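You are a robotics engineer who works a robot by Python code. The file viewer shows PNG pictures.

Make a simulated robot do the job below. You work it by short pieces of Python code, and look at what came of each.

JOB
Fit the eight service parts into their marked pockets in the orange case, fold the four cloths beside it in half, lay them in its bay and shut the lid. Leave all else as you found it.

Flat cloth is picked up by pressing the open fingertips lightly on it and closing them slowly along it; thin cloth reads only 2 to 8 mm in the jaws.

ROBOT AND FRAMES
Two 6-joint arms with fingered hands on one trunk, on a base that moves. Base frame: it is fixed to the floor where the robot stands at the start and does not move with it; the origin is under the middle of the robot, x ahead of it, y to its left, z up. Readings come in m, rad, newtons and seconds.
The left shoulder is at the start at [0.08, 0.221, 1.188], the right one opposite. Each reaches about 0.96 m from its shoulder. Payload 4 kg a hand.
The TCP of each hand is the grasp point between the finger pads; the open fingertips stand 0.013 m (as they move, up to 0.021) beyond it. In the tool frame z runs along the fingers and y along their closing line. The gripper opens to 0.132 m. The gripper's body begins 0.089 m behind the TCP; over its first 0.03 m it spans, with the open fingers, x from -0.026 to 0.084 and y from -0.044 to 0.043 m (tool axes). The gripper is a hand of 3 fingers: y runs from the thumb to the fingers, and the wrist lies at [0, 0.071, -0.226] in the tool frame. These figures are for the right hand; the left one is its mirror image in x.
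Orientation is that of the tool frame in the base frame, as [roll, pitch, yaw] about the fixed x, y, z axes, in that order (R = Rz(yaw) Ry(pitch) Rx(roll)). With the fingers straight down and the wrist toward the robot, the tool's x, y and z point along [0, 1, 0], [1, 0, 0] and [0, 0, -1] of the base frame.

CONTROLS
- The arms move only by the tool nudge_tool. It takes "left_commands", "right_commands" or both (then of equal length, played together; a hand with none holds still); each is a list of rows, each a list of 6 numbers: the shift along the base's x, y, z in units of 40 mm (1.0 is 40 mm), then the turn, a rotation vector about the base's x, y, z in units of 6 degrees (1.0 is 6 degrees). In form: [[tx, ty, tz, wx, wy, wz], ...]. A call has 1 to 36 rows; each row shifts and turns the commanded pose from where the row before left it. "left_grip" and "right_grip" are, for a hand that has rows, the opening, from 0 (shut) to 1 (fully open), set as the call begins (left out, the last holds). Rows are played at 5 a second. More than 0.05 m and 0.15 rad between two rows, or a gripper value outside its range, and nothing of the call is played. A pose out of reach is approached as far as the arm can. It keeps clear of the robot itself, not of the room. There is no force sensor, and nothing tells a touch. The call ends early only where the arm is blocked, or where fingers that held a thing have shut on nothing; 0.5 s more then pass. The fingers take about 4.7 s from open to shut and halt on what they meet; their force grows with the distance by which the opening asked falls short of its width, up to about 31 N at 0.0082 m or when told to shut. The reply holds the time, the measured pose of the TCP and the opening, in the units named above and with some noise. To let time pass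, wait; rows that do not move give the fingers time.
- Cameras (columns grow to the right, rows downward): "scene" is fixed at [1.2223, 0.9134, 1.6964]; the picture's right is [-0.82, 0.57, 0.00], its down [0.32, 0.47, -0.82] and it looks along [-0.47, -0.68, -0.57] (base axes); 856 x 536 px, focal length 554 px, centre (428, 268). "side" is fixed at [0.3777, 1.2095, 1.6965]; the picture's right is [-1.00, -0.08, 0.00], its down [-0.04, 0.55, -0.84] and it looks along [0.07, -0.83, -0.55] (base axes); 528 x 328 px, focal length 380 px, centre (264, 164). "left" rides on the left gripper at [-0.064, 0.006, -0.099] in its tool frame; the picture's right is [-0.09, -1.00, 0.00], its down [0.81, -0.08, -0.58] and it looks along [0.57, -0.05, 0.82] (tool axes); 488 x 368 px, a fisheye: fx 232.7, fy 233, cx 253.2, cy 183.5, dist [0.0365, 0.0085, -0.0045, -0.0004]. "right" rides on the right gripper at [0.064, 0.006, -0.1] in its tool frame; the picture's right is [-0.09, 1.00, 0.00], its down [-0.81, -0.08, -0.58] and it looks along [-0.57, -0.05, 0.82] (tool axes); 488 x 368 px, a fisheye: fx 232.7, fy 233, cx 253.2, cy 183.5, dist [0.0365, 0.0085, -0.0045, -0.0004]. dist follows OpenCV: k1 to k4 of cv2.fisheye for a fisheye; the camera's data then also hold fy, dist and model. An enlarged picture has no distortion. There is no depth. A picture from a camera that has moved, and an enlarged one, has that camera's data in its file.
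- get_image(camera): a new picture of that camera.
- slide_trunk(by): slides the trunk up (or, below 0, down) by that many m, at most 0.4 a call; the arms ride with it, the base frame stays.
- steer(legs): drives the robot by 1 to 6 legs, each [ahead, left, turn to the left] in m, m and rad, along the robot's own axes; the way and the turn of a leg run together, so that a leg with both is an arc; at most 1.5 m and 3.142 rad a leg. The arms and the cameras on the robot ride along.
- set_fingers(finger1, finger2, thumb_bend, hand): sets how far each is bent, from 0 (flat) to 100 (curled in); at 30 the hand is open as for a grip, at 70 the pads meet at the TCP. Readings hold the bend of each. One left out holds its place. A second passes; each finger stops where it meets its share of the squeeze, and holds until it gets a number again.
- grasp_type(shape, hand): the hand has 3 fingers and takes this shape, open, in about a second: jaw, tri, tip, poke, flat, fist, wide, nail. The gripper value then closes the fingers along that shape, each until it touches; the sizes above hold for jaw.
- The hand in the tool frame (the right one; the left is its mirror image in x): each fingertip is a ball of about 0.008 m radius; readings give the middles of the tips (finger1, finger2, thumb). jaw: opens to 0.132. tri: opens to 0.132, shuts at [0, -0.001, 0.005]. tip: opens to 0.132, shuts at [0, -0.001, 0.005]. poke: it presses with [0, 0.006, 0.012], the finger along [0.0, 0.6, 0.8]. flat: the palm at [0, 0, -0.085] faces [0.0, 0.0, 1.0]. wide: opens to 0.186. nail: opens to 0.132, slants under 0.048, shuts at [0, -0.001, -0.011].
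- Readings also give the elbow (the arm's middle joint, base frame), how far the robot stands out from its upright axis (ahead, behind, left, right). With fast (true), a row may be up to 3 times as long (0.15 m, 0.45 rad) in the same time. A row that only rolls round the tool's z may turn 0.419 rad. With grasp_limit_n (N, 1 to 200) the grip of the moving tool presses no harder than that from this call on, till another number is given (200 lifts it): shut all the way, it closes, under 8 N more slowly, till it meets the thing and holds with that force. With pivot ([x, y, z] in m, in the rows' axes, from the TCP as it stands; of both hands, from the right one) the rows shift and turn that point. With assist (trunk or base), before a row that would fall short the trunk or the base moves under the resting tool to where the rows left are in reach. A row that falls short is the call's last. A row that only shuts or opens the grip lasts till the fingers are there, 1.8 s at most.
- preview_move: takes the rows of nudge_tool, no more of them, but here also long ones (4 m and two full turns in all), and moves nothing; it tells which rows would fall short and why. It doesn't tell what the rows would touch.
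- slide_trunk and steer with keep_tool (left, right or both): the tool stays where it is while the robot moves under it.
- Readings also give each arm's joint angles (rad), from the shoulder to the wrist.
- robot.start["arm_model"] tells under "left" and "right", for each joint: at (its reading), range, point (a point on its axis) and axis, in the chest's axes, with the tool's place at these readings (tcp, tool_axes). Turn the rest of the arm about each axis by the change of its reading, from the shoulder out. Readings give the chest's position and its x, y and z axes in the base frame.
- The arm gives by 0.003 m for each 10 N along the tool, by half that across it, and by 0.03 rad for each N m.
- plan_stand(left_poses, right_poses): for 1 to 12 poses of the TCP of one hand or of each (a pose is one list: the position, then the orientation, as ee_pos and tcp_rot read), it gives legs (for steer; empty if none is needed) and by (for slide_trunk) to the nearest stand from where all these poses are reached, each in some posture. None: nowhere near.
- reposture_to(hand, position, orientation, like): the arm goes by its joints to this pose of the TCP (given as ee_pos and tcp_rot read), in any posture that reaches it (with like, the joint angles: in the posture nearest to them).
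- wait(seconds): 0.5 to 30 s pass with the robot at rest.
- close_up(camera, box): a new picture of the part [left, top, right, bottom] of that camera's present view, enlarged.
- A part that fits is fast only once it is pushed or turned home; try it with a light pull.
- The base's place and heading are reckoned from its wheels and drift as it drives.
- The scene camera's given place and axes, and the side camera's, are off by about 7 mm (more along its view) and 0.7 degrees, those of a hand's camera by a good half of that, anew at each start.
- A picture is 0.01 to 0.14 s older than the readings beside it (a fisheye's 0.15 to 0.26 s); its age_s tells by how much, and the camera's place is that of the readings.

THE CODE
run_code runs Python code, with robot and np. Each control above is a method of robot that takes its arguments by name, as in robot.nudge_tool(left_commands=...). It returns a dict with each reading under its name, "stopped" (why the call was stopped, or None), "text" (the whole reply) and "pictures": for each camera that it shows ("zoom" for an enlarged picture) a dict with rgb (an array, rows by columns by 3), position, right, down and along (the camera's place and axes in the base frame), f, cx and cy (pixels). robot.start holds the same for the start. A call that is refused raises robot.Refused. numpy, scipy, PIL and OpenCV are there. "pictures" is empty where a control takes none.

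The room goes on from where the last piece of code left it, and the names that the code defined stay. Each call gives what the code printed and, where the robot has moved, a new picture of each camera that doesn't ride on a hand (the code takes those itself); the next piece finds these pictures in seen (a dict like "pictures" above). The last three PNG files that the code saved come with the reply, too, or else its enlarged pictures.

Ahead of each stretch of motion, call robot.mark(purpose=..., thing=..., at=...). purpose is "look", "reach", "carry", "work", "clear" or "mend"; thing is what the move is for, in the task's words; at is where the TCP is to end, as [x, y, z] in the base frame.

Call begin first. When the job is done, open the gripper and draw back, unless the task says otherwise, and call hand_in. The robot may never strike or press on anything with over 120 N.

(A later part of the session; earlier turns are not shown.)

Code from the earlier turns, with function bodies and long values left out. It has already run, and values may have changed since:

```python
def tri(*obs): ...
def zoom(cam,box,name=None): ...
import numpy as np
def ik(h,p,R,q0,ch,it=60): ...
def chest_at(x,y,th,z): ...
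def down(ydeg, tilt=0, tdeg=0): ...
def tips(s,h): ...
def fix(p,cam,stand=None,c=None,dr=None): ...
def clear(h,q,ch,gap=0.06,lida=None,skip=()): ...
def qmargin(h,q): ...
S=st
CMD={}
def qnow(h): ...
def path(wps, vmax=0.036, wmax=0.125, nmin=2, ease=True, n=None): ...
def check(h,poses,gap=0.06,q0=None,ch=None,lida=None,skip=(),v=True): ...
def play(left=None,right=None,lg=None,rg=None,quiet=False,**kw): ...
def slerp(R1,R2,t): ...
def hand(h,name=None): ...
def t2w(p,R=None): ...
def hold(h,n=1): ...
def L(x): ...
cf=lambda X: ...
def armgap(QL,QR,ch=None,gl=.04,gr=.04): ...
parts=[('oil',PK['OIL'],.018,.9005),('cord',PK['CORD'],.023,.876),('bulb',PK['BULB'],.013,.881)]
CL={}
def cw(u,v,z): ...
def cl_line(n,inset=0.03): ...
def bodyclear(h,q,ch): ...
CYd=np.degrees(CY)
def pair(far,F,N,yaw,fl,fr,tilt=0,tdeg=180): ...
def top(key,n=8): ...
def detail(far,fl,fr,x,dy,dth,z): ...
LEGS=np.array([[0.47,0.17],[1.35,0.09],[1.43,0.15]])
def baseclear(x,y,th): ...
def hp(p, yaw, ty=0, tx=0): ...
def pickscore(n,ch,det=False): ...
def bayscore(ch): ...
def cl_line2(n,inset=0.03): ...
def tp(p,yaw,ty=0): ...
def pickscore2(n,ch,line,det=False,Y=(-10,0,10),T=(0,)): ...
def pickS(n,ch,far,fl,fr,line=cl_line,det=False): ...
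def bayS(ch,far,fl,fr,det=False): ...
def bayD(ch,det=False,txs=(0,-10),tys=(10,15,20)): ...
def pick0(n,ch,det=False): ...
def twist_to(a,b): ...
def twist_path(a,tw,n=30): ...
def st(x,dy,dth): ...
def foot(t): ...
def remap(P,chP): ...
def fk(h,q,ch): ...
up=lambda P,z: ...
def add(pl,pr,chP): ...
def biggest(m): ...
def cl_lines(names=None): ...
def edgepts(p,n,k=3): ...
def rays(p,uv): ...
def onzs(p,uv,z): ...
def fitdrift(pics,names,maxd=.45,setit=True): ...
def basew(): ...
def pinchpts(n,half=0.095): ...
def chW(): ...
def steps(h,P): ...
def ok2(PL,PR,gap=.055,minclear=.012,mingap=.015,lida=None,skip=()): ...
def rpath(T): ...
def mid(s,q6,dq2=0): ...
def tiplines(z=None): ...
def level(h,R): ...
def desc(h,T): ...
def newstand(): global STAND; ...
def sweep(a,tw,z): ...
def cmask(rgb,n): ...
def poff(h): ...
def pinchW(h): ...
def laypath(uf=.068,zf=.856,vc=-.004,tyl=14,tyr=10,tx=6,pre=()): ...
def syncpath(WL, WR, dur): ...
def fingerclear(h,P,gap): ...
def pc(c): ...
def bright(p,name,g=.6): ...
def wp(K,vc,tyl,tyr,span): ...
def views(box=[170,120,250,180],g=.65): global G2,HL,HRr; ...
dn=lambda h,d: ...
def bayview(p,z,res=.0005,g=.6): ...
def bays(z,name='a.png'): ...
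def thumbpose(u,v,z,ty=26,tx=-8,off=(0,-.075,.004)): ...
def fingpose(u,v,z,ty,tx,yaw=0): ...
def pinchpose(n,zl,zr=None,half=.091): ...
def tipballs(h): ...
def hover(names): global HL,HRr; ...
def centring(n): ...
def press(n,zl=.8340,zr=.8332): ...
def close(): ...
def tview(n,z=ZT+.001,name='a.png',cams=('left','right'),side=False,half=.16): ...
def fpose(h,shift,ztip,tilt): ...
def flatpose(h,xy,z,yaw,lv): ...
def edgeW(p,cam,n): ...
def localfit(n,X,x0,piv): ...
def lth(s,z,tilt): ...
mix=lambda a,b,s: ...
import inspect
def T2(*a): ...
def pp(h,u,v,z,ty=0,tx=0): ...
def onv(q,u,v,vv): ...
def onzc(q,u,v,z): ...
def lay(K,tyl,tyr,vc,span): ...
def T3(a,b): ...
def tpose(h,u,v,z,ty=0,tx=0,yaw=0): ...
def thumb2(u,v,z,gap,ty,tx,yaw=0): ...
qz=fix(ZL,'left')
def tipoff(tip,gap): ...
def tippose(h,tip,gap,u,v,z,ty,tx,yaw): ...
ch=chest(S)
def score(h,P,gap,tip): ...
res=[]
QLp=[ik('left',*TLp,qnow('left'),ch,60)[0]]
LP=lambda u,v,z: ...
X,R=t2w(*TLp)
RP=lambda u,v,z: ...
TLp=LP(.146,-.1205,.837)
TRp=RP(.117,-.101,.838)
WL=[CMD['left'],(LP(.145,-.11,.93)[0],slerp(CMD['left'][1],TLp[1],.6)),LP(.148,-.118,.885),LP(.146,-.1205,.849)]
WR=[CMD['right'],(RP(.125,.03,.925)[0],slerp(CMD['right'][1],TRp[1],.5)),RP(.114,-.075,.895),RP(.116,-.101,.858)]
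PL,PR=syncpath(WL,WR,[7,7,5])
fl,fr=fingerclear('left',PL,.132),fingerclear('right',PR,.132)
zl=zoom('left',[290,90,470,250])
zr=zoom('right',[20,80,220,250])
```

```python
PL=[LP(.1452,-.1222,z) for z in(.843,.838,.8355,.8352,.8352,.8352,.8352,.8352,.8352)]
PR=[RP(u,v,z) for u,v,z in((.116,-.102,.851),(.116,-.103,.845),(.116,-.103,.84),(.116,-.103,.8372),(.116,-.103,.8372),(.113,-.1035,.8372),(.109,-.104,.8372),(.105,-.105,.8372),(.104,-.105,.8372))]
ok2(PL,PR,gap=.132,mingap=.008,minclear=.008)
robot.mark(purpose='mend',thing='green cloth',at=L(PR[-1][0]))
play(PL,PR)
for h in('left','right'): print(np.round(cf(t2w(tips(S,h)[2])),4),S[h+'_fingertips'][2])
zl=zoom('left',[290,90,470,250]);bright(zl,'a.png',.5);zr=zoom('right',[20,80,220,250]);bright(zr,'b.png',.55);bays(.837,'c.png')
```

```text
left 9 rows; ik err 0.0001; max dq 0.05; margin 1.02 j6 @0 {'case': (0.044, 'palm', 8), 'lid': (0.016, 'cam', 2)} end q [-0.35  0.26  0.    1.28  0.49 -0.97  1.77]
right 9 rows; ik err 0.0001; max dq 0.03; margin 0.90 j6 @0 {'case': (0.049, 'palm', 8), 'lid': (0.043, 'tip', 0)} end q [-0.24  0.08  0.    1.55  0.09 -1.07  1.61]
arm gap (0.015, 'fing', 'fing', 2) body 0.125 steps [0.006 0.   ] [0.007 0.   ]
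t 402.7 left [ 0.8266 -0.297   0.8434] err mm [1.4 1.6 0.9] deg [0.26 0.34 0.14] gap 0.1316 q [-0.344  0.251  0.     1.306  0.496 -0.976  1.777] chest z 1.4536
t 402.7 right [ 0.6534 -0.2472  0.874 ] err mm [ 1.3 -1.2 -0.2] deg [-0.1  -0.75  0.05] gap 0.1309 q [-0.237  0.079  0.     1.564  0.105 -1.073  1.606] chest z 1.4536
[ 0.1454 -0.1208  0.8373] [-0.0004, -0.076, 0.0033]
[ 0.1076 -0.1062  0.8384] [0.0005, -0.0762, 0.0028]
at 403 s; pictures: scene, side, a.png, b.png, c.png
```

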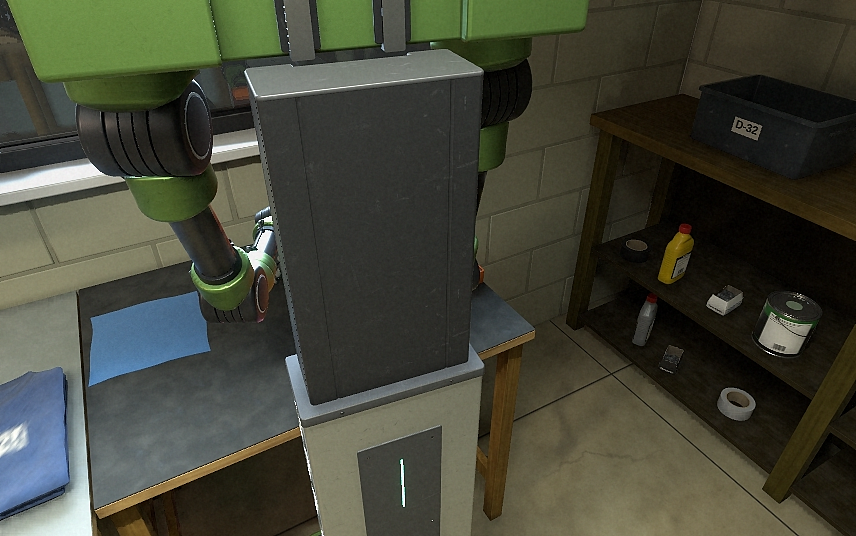

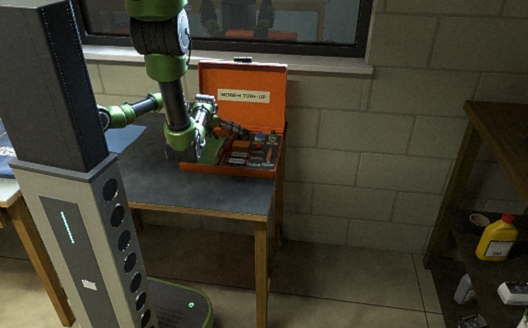

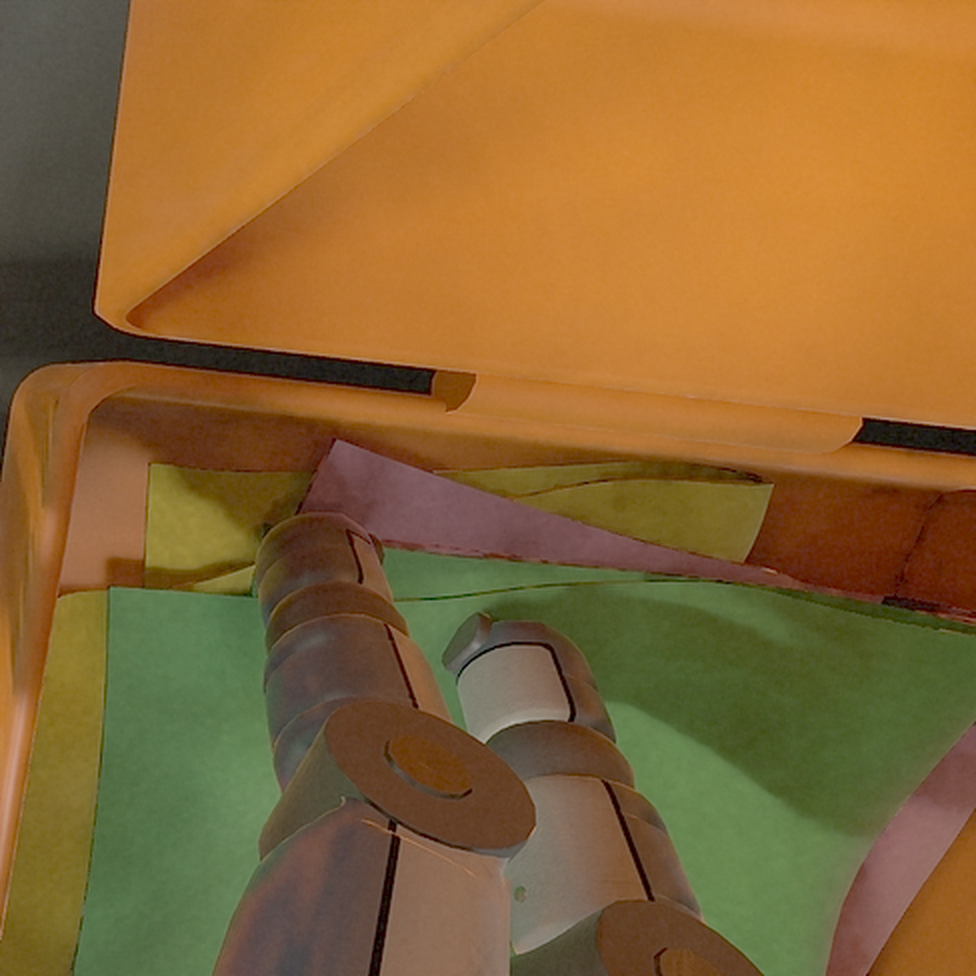

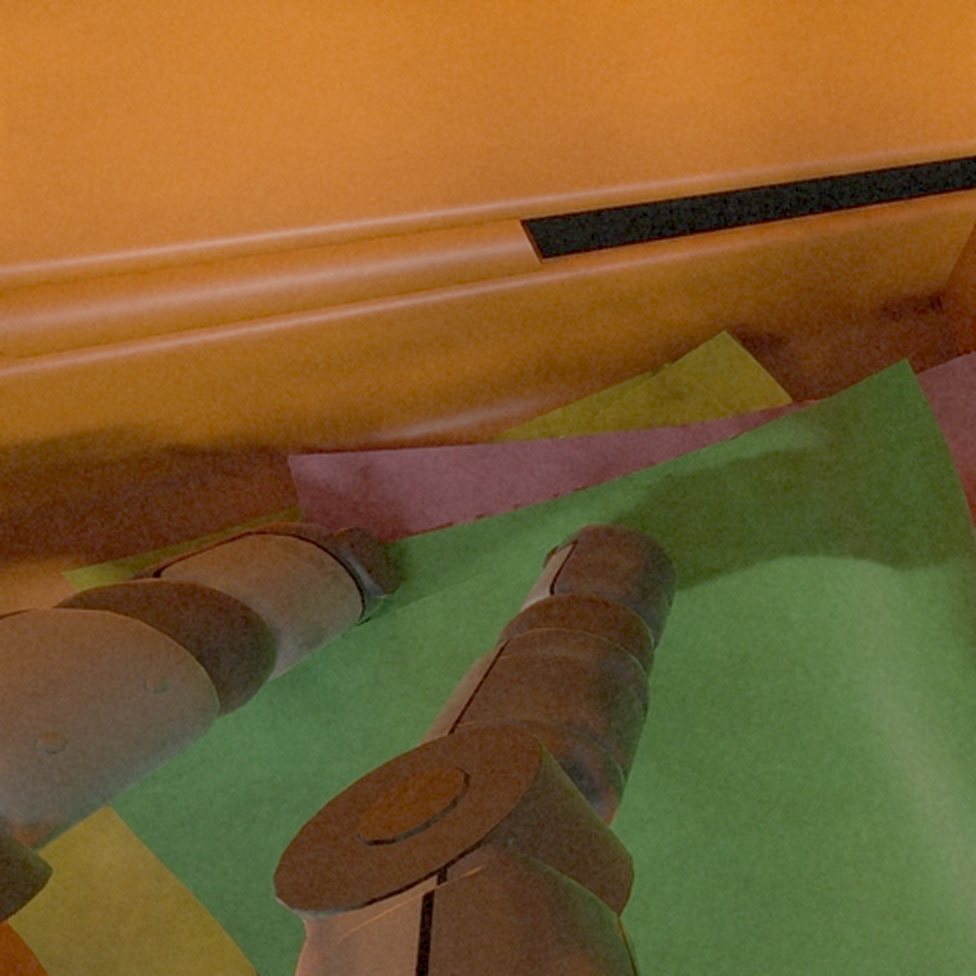

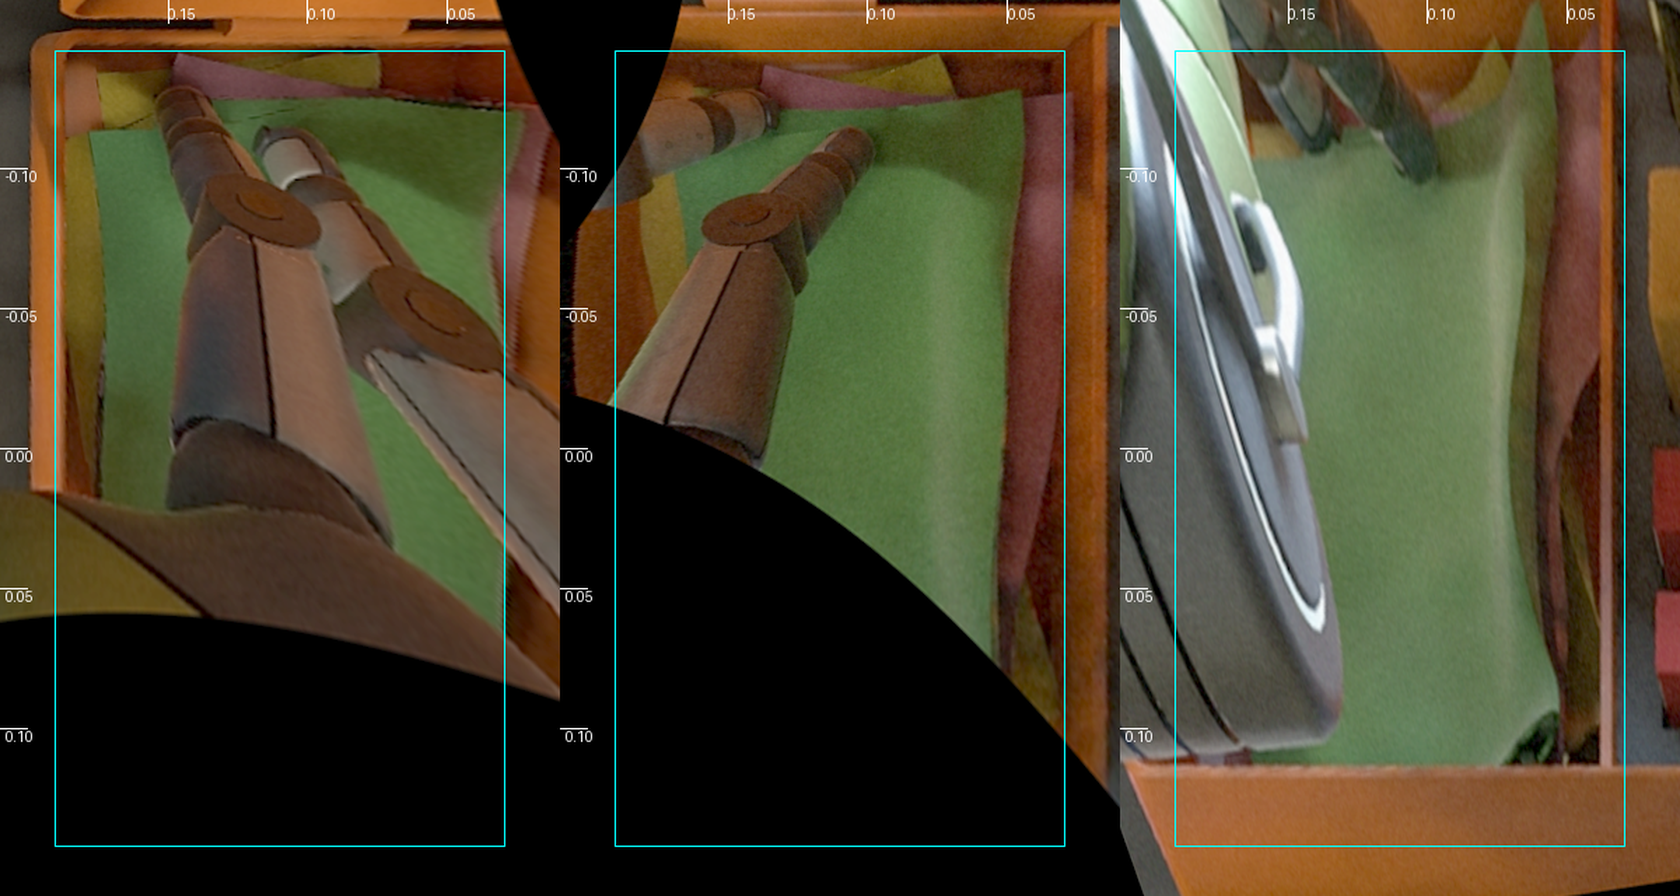

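```python
PR=[RP(u,v,z) for u,v,z in((.101,-.1055,.8372),(.097,-.106,.8372),(.093,-.1065,.8372),(.09,-.107,.8372),(.089,-.107,.8375),(.09,-.106,.845),(.094,-.103,.862),(.1,-.095,.885))]
PL=hold('left',6)+[LP(.146,-.121,.845),LP(.148,-.118,.868)]
ok2(PL,PR,gap=.132,mingap=.008,minclear=.008)
fr=fingerclear('right',PR,.132);print(fr);assert fr[0]>.008
play(PL,PR)
zl=zoom('left',[290,90,470,250]);bright(zl,'a.png',.5);zr=zoom('right',[20,60,260,250]);bright(zr,'b.png',.55);bays(.837,'c.png')
```

```text
left 8 rows; ik err 0.0001; max dq 0.09; margin 0.95 j6 @7 {'case': (0.044, 'palm', 5), 'lid': (0.016, 'cam', 0)} end q [-0.34  0.24  0.    1.4   0.46 -1.06  1.82]
right 8 rows; ik err 0.0001; max dq 0.09; margin 0.79 j6 @7 {'case': (0.049, 'palm', 3), 'lid': (0.04, 'tip', 6)} end q [-0.23  0.06  0.    1.72  0.09 -1.21  1.61]
arm gap (0.026, 'fing', 'fing', 0) body 0.124 steps [0.023 0.   ] [0.025 0.   ]
(0.0136, 'parts', 0)
t 404.9 left [ 0.83   -0.2927  0.8757] err mm [1.7 2.  0.4] deg [0.24 0.18 0.03] gap 0.1309 q [-0.344  0.229  0.     1.431  0.464 -1.07   1.833] chest z 1.4535
t 404.9 right [ 0.6486 -0.2367  0.9213] err mm [-0.4 -1.  -0.7] deg [ 0.   -0.32 -0.05] gap 0.1318 q [-0.23   0.054  0.     1.73   0.096 -1.216  1.613] chest z 1.4535
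at 405 s; pictures: scene, side, a.png, b.png, c.png
```

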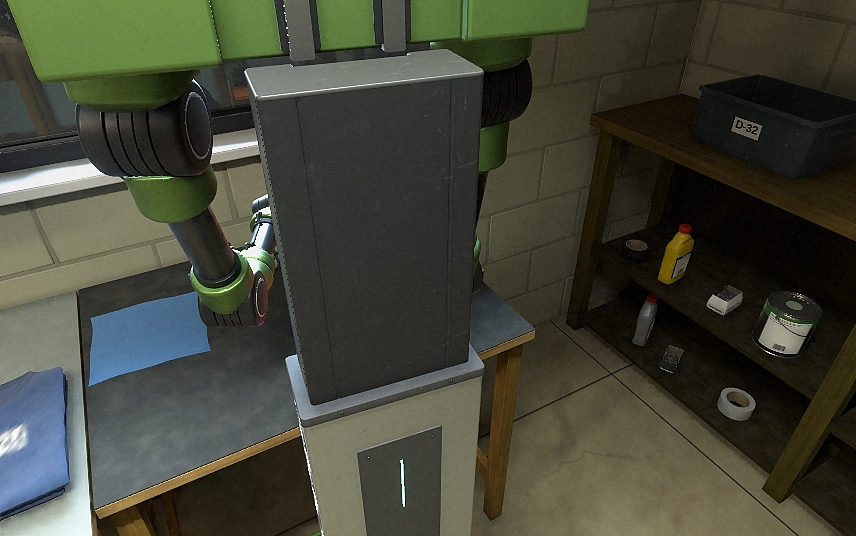

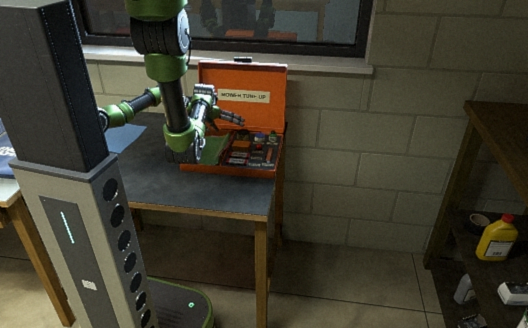

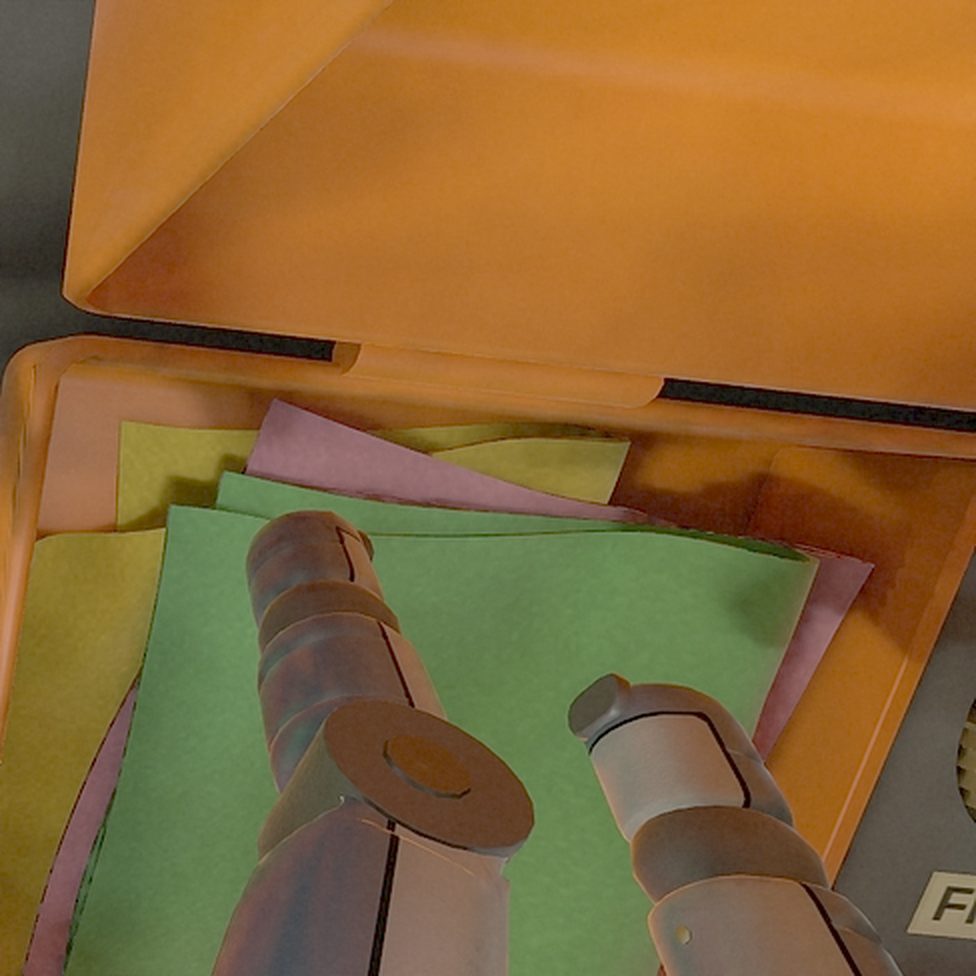

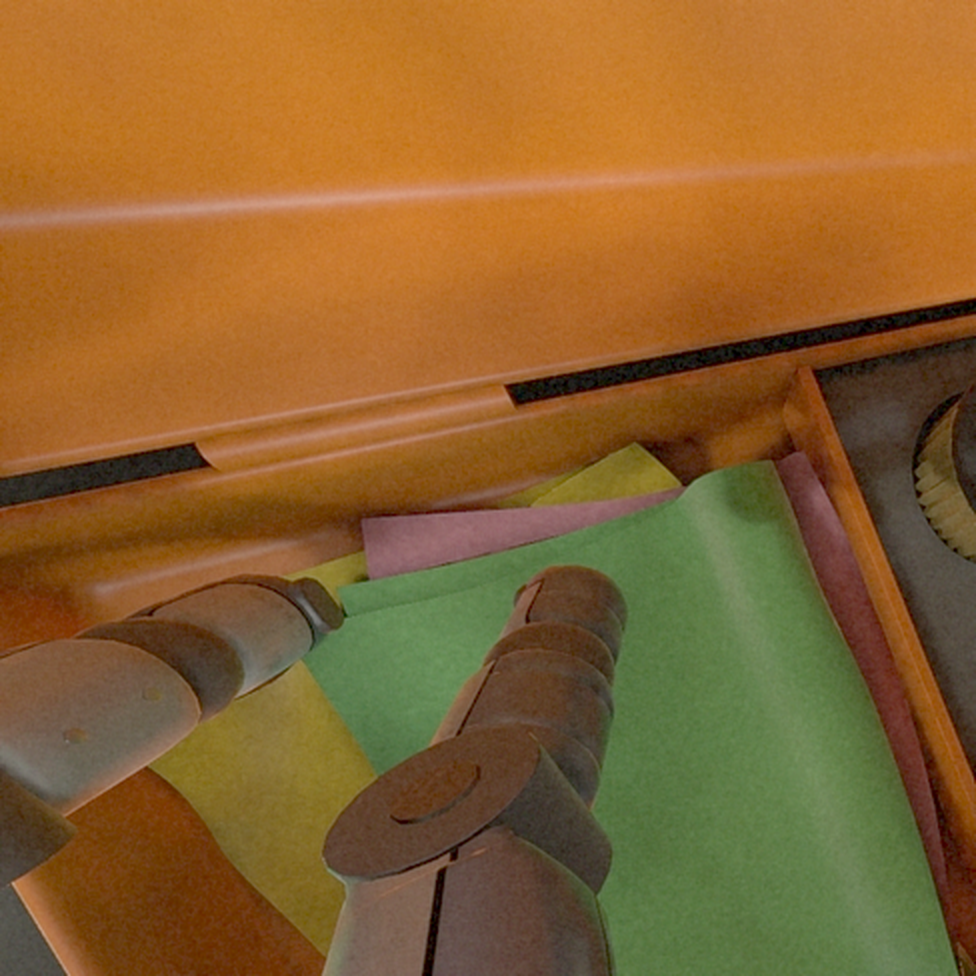

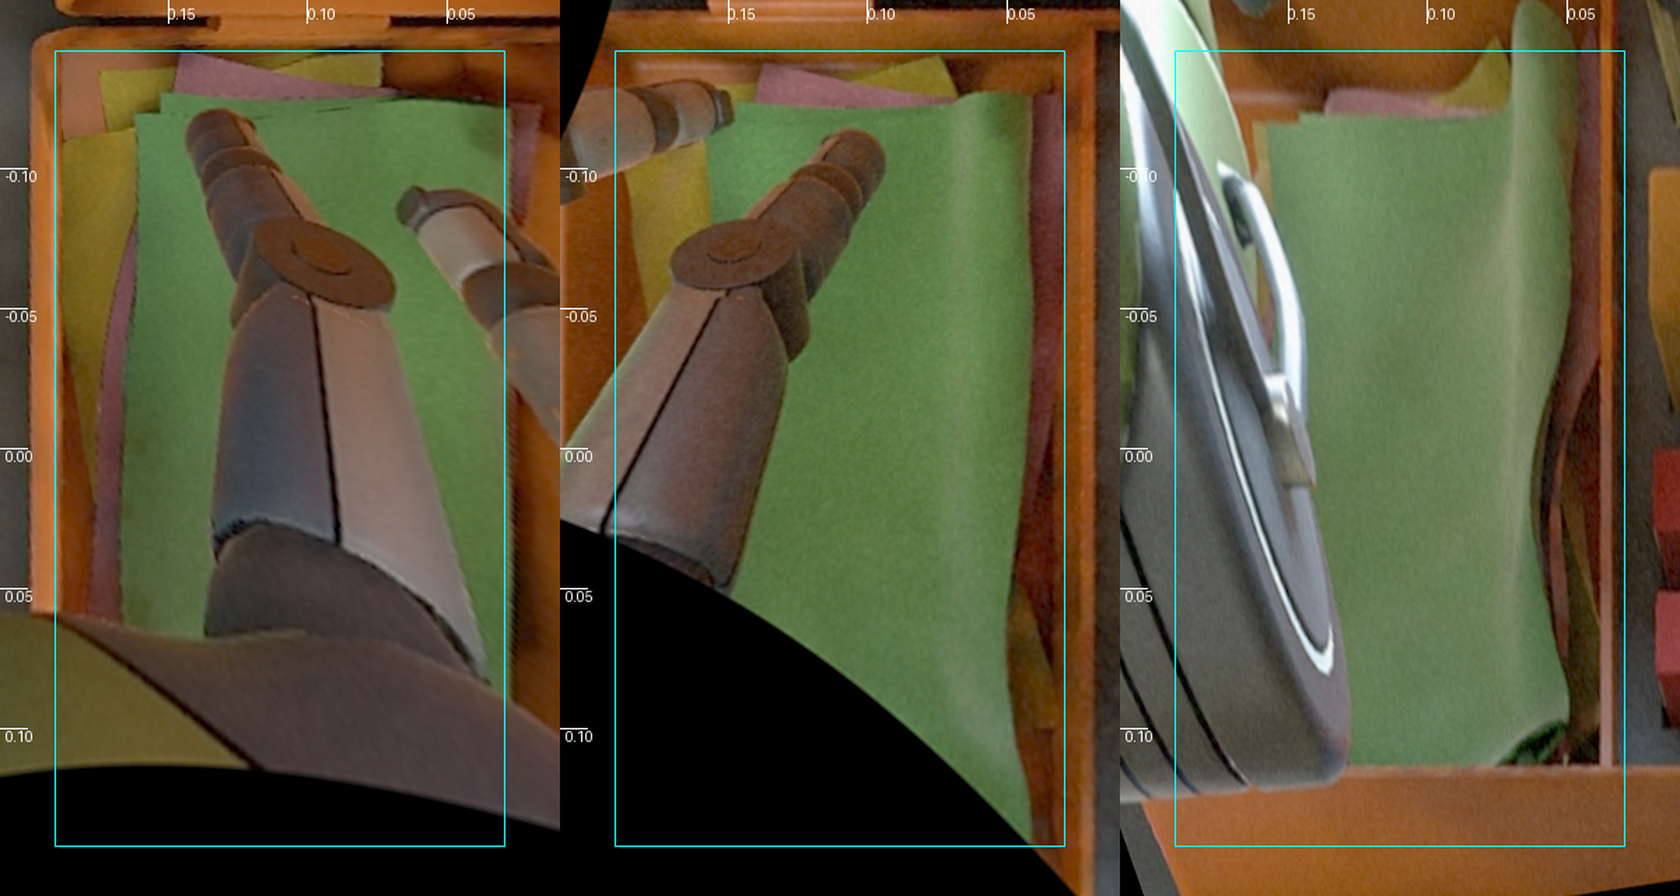

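```python
qs=fix(zoom('side',[190,126,240,170]),'side')
xu,e=tri((qz,78/2,542/2),(qs,290/2,180/2));print('upper',np.round(cf(xu),4),e)
xl,e=tri((qz,190/2,363/2),(qs,380/2,153/2));print('lower',np.round(cf(xl),4),e);print(np.linalg.norm(xu-xl))
ql=fix(zl,'left');print(onzc(ql,120/2,422/2,.827),onzc(qz,190/2,363/2,.827))
for tx in(-3,-10,-16):
    P=[tippose('left','th',.132,u,v,.8335,24,tx,0) for u,v in((.159,-.129),(.172,-.122))]
    print(tx,fingerclear('left',P[:1],.132),fingerclear('left',P[1:],.132));Q=check('left',P,gap=.132);print(armgap(Q,[qnow('right')],ch,.132,.132))
```

```text
upper [ 0.1914 -0.1032  0.8334] [0.002025239081472531, 0.002025239081472362]
lower [ 0.172  -0.136   0.8261] [0.0012074503281805586, 0.0012074503281804634]
0.03877448800374856
[ 0.172 -0.134  0.827] [ 0.173 -0.136  0.827]
-3 (0.005, 'back', 0) (0.001, 'outer', 0)
left 2 rows; ik err 0.0000; max dq 0.14; margin 1.04 j6 @1 {'case': (0.045, 'palm', 0), 'lid': (0.023, 'fing', 0)} end q [-0.3   0.21  0.    1.34  0.51 -0.97  1.71]
(0.054, 'fing', 'fing', 0)
-10 (0.0051, 'back', 0) (0.0034, 'outer', 0)
left 2 rows; ik err 0.0000; max dq 0.15; margin 1.01 j6 @1 {'case': (0.047, 'palm', 0), 'lid': (0.017, 'cam', 0)} end q [-0.37  0.23  0.    1.35  0.32 -1.    1.87]
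(0.04, 'flange', 'palm', 0)
-16 (0.0051, 'back', 0) (0.0055, 'outer', 0)
left 2 rows; ik err 0.0000; max dq 0.30; margin 0.97 j6 @1 {'case': (0.049, 'palm', 0), 'lid': (0.014, 'cam', 0)} end q [-0.42  0.26  0.    1.34  0.17 -1.04  2.  ]
(0.02, 'flange', 'palm', 0)
at 405 s; pictures: 853_zoom.png
```

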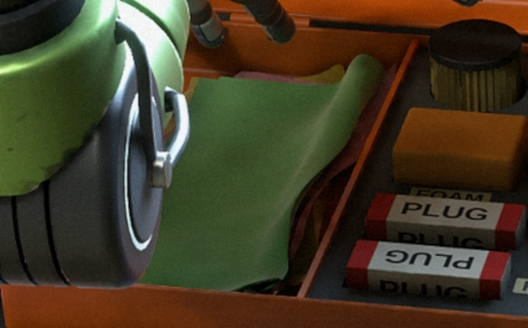

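```python
LQ=lambda u,v,z:tippose('left','th',.132,u,v,z,24,-15,0)
PL=path([CMD['left'],LQ(.168,-.098,.862),LQ(.1745,-.0945,.84)],vmax=.016,wmax=.06)+[LQ(u,v,z) for u,v,z in((.1745,-.0945,.8345),(.1745,-.0945,.8322),(.1745,-.098,.8322),(.174,-.103,.8322),(.1735,-.108,.8322),(.173,-.112,.8322),(.173,-.113,.8325),(.171,-.112,.841),(.163,-.108,.862))]
PR=path([CMD['right'],RP(.095,-.045,.905)],n=5)+[RP(.095,-.045,.905)]*(len(PL)-5)
ok2(PL,PR,gap=.132,mingap=.012,minclear=.008);print(fingerclear('left',PL,.132),fingerclear('right',PR,.132))
robot.mark(purpose='mend',thing='yellow cloth',at=L(PL[-3][0]))
play(PL,PR)
zl=zoom('left',[270,90,450,250]);bright(zl,'a.png',.5);zr=zoom('right',[0,0,260,200]);bright(zr,'b.png',.55);bays(.829,'c.png')
```

```text
left 16 rows; ik err 0.0001; max dq 0.08; margin 0.89 j6 @3 {'case': (0.05, 'palm', 13), 'lid': (0.029, 'tip', 0)} end q [-0.44  0.23  0.    1.46  0.17 -1.11  2.03]
right 16 rows; ik err 0.0000; max dq 0.06; margin 0.65 j4 @4 {'lid': (0.058, 'tip', 0)} end q [-0.23 -0.07  0.    1.92  0.09 -1.29  1.62]
arm gap (0.037, 'fing', 'fing', 0) body 0.106 steps [0.023 0.053] [0.015 0.   ]
(0.0027, 'outer', 9) (0.0533, 'back', 0)
t 408.8 left [ 0.8427 -0.2777  0.884 ] err mm [1.3 1.5 0.7] deg [ 0.03 -0.2   0.14] gap 0.1309 q [-0.445  0.22   0.     1.477  0.159 -1.122  2.042] chest z 1.4536
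t 408.8 right [ 0.6487 -0.1863  0.9411] err mm [ 0.4 -0.8 -0.9] deg [ 0.   -0.32 -0.05] gap 0.1318 q [-0.23  -0.07   0.     1.925  0.093 -1.286  1.621] chest z 1.4536
at 409 s; pictures: scene, side, a.png, b.png, c.png
```

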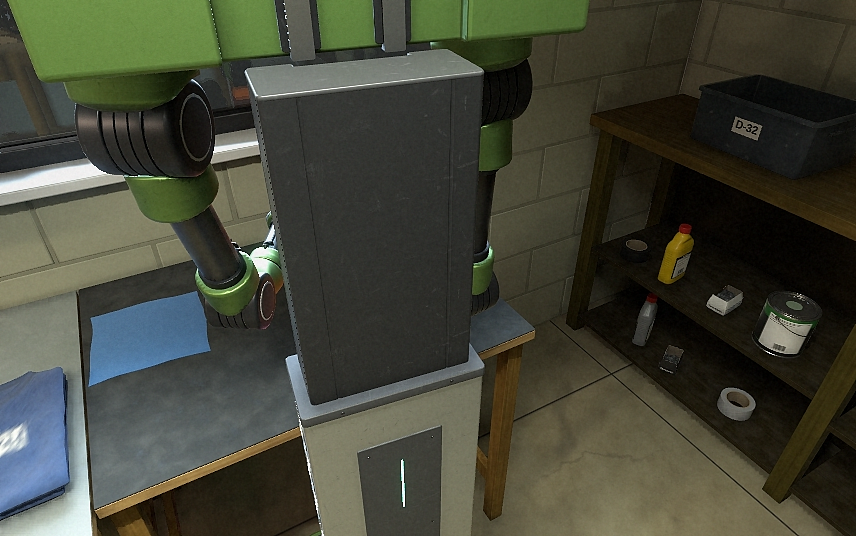

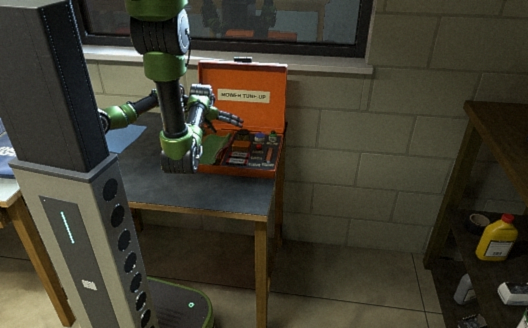

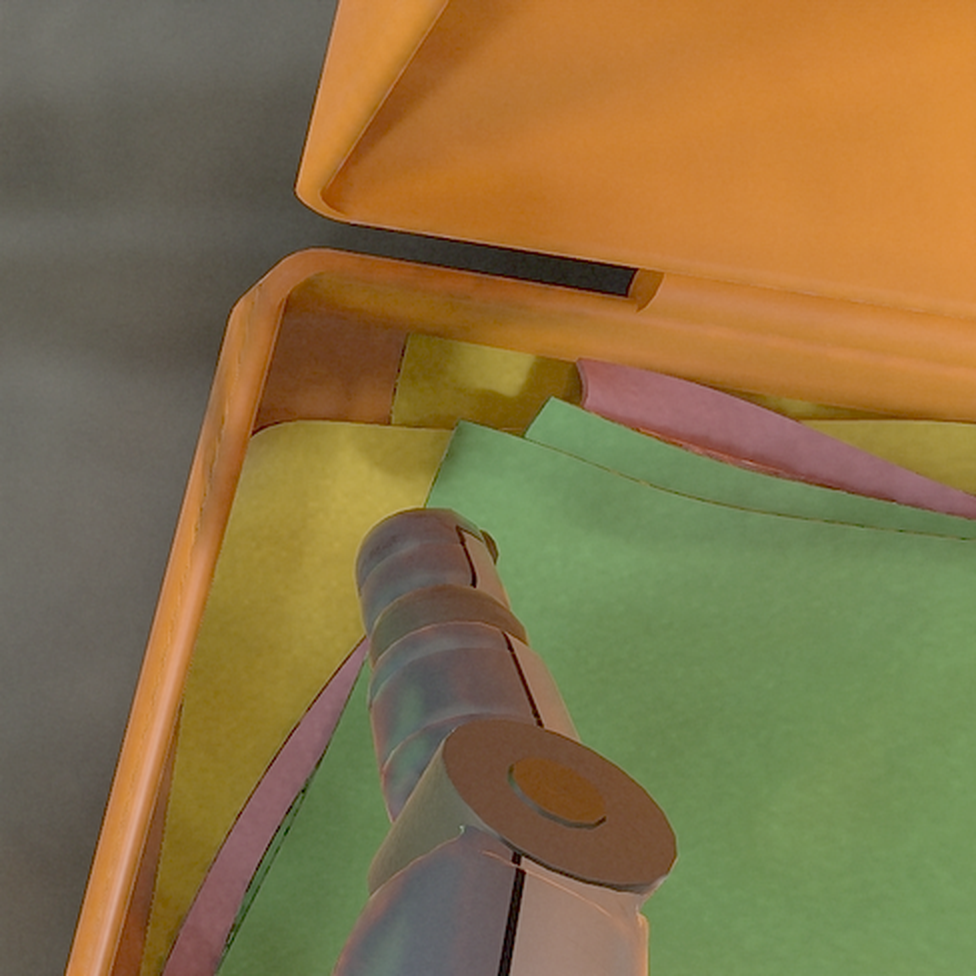

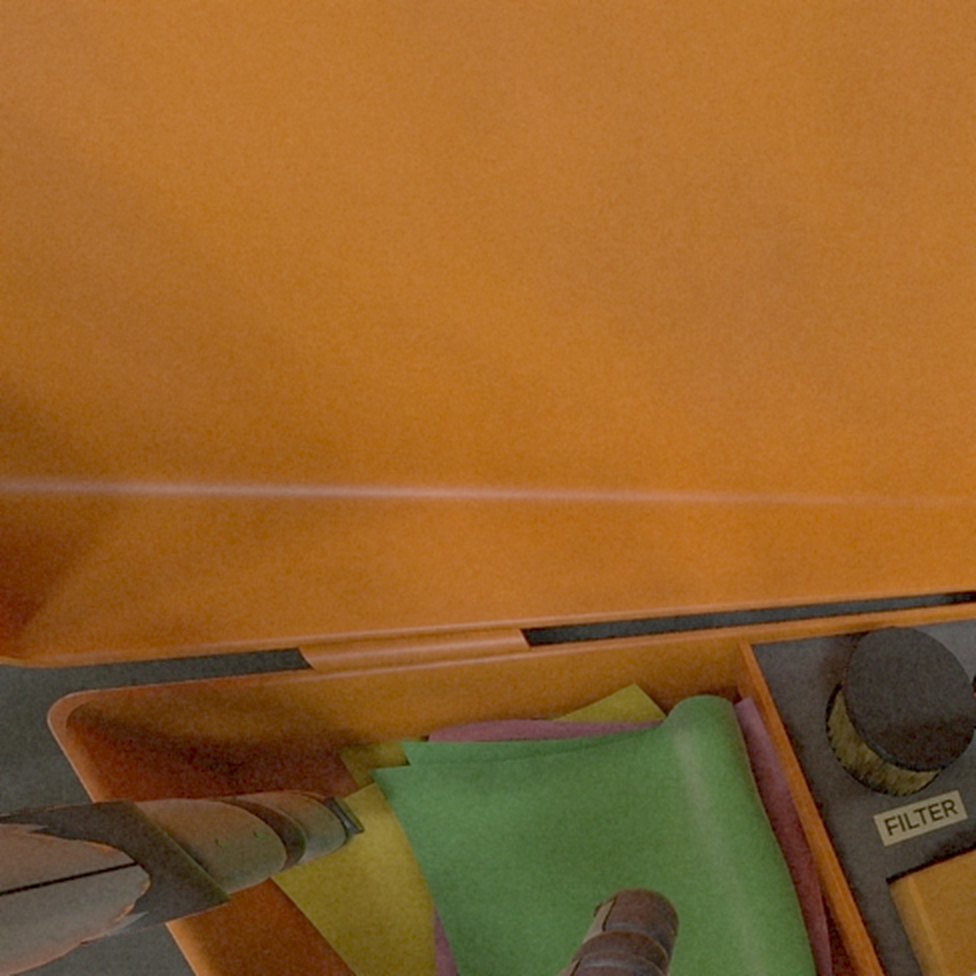

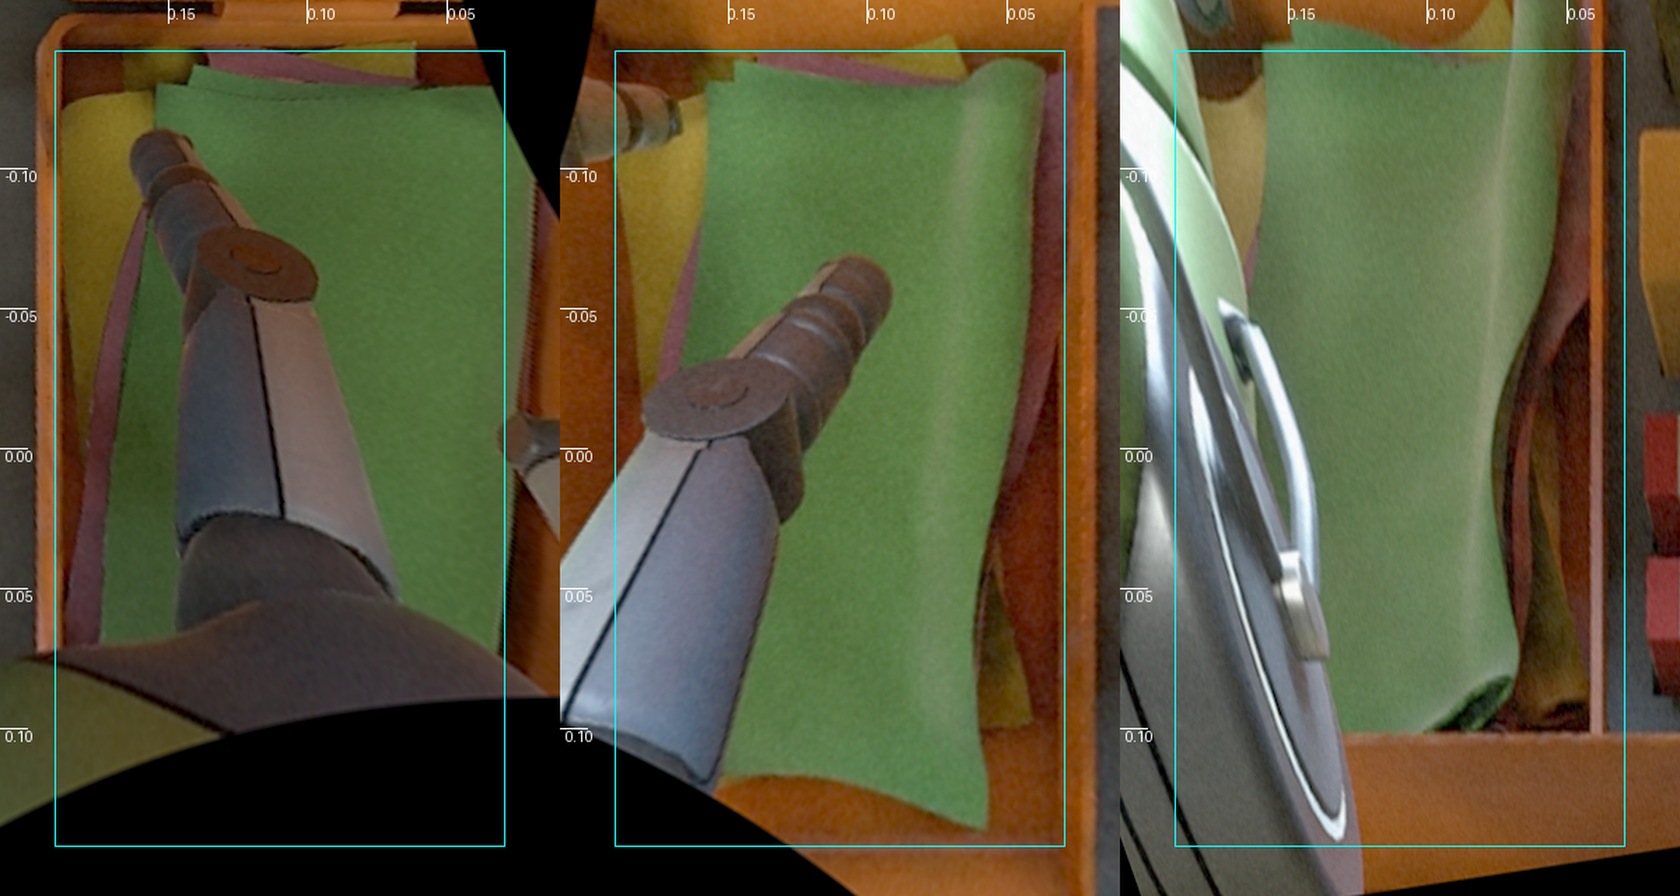

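```python
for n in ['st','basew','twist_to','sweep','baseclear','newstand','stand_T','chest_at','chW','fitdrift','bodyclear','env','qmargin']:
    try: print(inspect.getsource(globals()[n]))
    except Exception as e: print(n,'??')
print(basew(),S['robot x, y, heading'],S['stands out'],S['trunk travel left (down, up)'])
```

```text
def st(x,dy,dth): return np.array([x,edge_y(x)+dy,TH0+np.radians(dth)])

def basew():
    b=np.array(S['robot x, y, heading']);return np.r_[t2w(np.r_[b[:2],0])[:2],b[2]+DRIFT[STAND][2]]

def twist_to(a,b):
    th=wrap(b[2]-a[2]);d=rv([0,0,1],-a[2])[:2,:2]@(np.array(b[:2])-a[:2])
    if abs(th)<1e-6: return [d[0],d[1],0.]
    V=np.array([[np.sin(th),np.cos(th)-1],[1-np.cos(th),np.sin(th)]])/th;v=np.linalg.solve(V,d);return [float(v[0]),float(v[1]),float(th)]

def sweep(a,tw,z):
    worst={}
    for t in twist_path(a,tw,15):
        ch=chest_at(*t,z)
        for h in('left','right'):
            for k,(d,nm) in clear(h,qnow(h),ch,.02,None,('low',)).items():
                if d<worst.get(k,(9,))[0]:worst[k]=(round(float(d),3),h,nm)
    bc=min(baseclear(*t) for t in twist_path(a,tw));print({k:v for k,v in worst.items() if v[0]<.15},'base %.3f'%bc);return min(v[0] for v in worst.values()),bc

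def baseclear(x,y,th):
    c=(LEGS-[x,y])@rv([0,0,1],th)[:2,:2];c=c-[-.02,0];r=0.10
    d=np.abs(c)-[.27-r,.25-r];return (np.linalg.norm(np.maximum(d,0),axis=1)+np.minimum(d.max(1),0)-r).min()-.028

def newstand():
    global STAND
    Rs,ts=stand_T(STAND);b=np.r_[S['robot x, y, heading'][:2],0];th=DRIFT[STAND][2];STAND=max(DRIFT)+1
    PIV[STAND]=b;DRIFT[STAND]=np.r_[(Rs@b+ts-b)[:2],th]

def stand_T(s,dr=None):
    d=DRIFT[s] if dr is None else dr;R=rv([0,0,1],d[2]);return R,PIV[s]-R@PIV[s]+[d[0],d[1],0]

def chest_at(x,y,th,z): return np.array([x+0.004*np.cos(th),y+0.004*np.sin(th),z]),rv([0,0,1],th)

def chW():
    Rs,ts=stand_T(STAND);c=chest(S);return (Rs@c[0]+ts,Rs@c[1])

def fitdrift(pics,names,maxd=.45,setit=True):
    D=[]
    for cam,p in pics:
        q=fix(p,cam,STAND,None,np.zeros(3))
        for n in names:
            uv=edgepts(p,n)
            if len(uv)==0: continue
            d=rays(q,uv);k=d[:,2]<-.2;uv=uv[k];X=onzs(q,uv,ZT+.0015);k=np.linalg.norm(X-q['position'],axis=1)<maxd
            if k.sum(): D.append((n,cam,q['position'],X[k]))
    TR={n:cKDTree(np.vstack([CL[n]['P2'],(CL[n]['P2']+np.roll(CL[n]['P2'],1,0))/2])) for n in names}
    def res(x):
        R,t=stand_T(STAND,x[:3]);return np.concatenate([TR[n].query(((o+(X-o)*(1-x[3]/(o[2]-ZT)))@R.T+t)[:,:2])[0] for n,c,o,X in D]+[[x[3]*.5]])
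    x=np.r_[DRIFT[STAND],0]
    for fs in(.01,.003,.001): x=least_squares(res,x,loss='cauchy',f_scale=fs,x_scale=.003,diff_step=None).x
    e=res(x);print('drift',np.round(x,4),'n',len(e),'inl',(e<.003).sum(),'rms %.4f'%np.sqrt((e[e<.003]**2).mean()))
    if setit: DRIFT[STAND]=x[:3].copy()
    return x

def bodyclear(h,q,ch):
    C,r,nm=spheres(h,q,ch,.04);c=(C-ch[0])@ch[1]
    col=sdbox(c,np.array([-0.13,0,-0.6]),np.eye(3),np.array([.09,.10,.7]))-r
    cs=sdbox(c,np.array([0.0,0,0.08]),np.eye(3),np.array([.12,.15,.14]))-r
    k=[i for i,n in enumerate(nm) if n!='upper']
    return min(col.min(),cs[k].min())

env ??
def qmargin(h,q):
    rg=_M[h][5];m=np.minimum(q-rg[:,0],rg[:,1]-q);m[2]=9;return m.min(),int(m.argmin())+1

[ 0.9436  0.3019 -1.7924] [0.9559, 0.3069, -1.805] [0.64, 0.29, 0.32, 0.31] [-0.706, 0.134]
at 409 s; pictures: none, as the robot has not moved
```

```python
F,N,yw=pinchpts('blue',.101);print(F,N,yw,np.round(CL['blue']['cor'],3),LEGS,st(1.06,.11,0),st(.943,.11,0))
qL0=np.array([-0.02,0.58,0,0.91,0.69,-1.42,1.64]);qR0=np.array([-0.6,0.26,0,1.42,0.61,-1.36,2.02])
def evalstand(b,z,seq):
    ch_=chest_at(*b,z);ql,qr=qL0,qR0;mg=9;g=9;bc=9;ec=9
    for A,B in seq:
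        ql,e1=ik('left',*A,ql,ch_,80);qr,e2=ik('right',*B,qr,ch_,80)
        if max(e1,e2)>1e-3: return None
        mg=min(mg,qmargin('left',ql)[0],qmargin('right',qr)[0]);g=min(g,armgap([ql],[qr],ch_,.057,.057)[0]);bc=min(bc,bodyclear('left',ql,ch_),bodyclear('right',qr,ch_))
        ec=min(ec,min(d for h,q in(('left',ql),('right',qr)) for d,_ in clear(h,q,ch_,.05).values()))
    return round(float(mg),2),round(float(g),3),round(float(bc),3),round(float(ec),3)
blue=[((np.r_[F[:2],z],down(yw)),(np.r_[N[:2],z],down(yw+180))) for z in(.834,.87,.96)]
bayq=[(hp(cw(u,-.098,z),CYd,12,tx),hp(cw(u,.1,z),CYd+180,4,tx)) for u,z,tx in((.25,.955,0),(.15,.925,2),(.09,.875,4))]
out=[]
for x in np.arange(.95,1.2,.025):
  for dy in(.07,.09,.11,.14):
    for dth in(-15,-8,0,8,15,25):
        b=st(x,dy,dth);c=baseclear(*b)
        if c<.015: continue
        for z in(1.4536,):
            r=evalstand(b,z,blue)
            if r and r[0]>.12 and r[1]>.012: out.append((round(x,3),dy,dth,round(float(c),3),r,evalstand(b,z,bayq)))
for o in out: print(o)
```

```text
[ 1.1999 -0.3954  0.821 ] [ 1.2303 -0.1957  0.821 ] -8.648122871447185 [[ 1.321 -0.432]
 [ 1.077 -0.397]
 [ 1.112 -0.148]
 [ 1.359 -0.182]] [[0.47 0.17]
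 [1.35 0.09]
 [1.43 0.15]] [ 1.06    0.2703 -1.6685] [ 0.943   0.2807 -1.6685]
at 409 s; pictures: none, as the robot has not moved
```

```python
for x in (1.0,1.04,1.08,1.12,1.16):
  for dy in(.08,.11,.15):
    for dth in(-8,0,10,20):
        b=st(x,dy,dth);c=baseclear(*b)
        if c<.012: continue
        print(x,dy,dth,round(float(c),3),[evalstand(b,z,blue) for z in(1.41,1.4536,1.49)])
```

```text
1.0 0.08 -8 0.099 [None, (0.04, -0.057, 0.112, 0.059), (0.11, -0.056, 0.112, 0.059)]
1.0 0.08 0 0.086 [(0.01, -0.057, 0.116, 0.059), (0.09, -0.05, 0.116, 0.059), (0.17, -0.044, 0.116, 0.059)]
1.0 0.08 10 0.062 [(0.08, -0.043, 0.12, 0.059), (0.17, -0.04, 0.121, 0.059), None]
1.0 0.08 20 0.046 [(0.17, -0.037, 0.123, 0.059), None, None]
1.0 0.11 -8 0.106 [None, (0.08, -0.057, 0.114, 0.059), None]
1.0 0.11 0 0.088 [(0.05, -0.047, 0.119, 0.059), (0.14, -0.047, 0.119, 0.059), None]
1.0 0.11 10 0.067 [(0.14, -0.041, 0.124, 0.059), None, None]
1.0 0.11 20 0.057 [None, None, None]
1.0 0.15 -8 0.115 [(0.06, -0.054, 0.119, 0.059), None, None]
1.0 0.15 0 0.096 [(0.13, -0.046, 0.124, 0.059), None, None]
1.0 0.15 10 0.08 [None, None, None]
1.0 0.15 20 0.077 [None, None, None]
1.04 0.08 -8 0.059 [None, (0.08, -0.042, 0.114, 0.059), (0.15, -0.04, 0.113, 0.059)]
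1.04 0.08 0 0.045 [(0.05, -0.05, 0.117, 0.059), (0.13, -0.034, 0.117, 0.059), (0.21, -0.03, 0.117, 0.059)]
1.04 0.08 10 0.022 [(0.12, -0.033, 0.12, 0.059), (0.2, -0.026, 0.12, 0.059), None]
1.04 0.11 -8 0.066 [(0.03, -0.053, 0.116, 0.059), (0.11, -0.041, 0.116, 0.059), (0.19, -0.036, 0.116, 0.059)]
1.04 0.11 0 0.048 [(0.09, -0.04, 0.12, 0.059), (0.17, -0.032, 0.12, 0.059), (0.25, -0.024, 0.12, 0.059)]
1.04 0.11 10 0.027 [(0.17, -0.028, 0.123, 0.059), None, None]
1.04 0.11 20 0.019 [None, None, None]
1.04 0.15 -8 0.076 [(0.09, -0.039, 0.12, 0.059), (0.18, -0.037, 0.12, 0.059), None]
1.04 0.15 0 0.057 [(0.16, -0.033, 0.124, 0.059), None, None]
1.04 0.15 10 0.043 [None, None, None]
1.04 0.15 20 0.043 [None, None, None]
1.08 0.08 -8 0.019 [(0.04, -0.048, 0.115, 0.059), (0.12, -0.032, 0.115, 0.059), (0.19, -0.024, 0.115, 0.059)]
1.08 0.11 -8 0.026 [(0.07, -0.043, 0.118, 0.059), (0.15, -0.024, 0.118, 0.059), (0.23, -0.021, 0.118, 0.059)]
1.08 0.15 -8 0.036 [(0.13, -0.031, 0.121, 0.059), (0.21, -0.023, 0.121, 0.059), None]
1.08 0.15 0 0.018 [(0.2, -0.018, 0.125, 0.059), None, None]
1.08 0.15 20 0.013 [None, None, None]
at 409 s; pictures: none, as the robot has not moved
```

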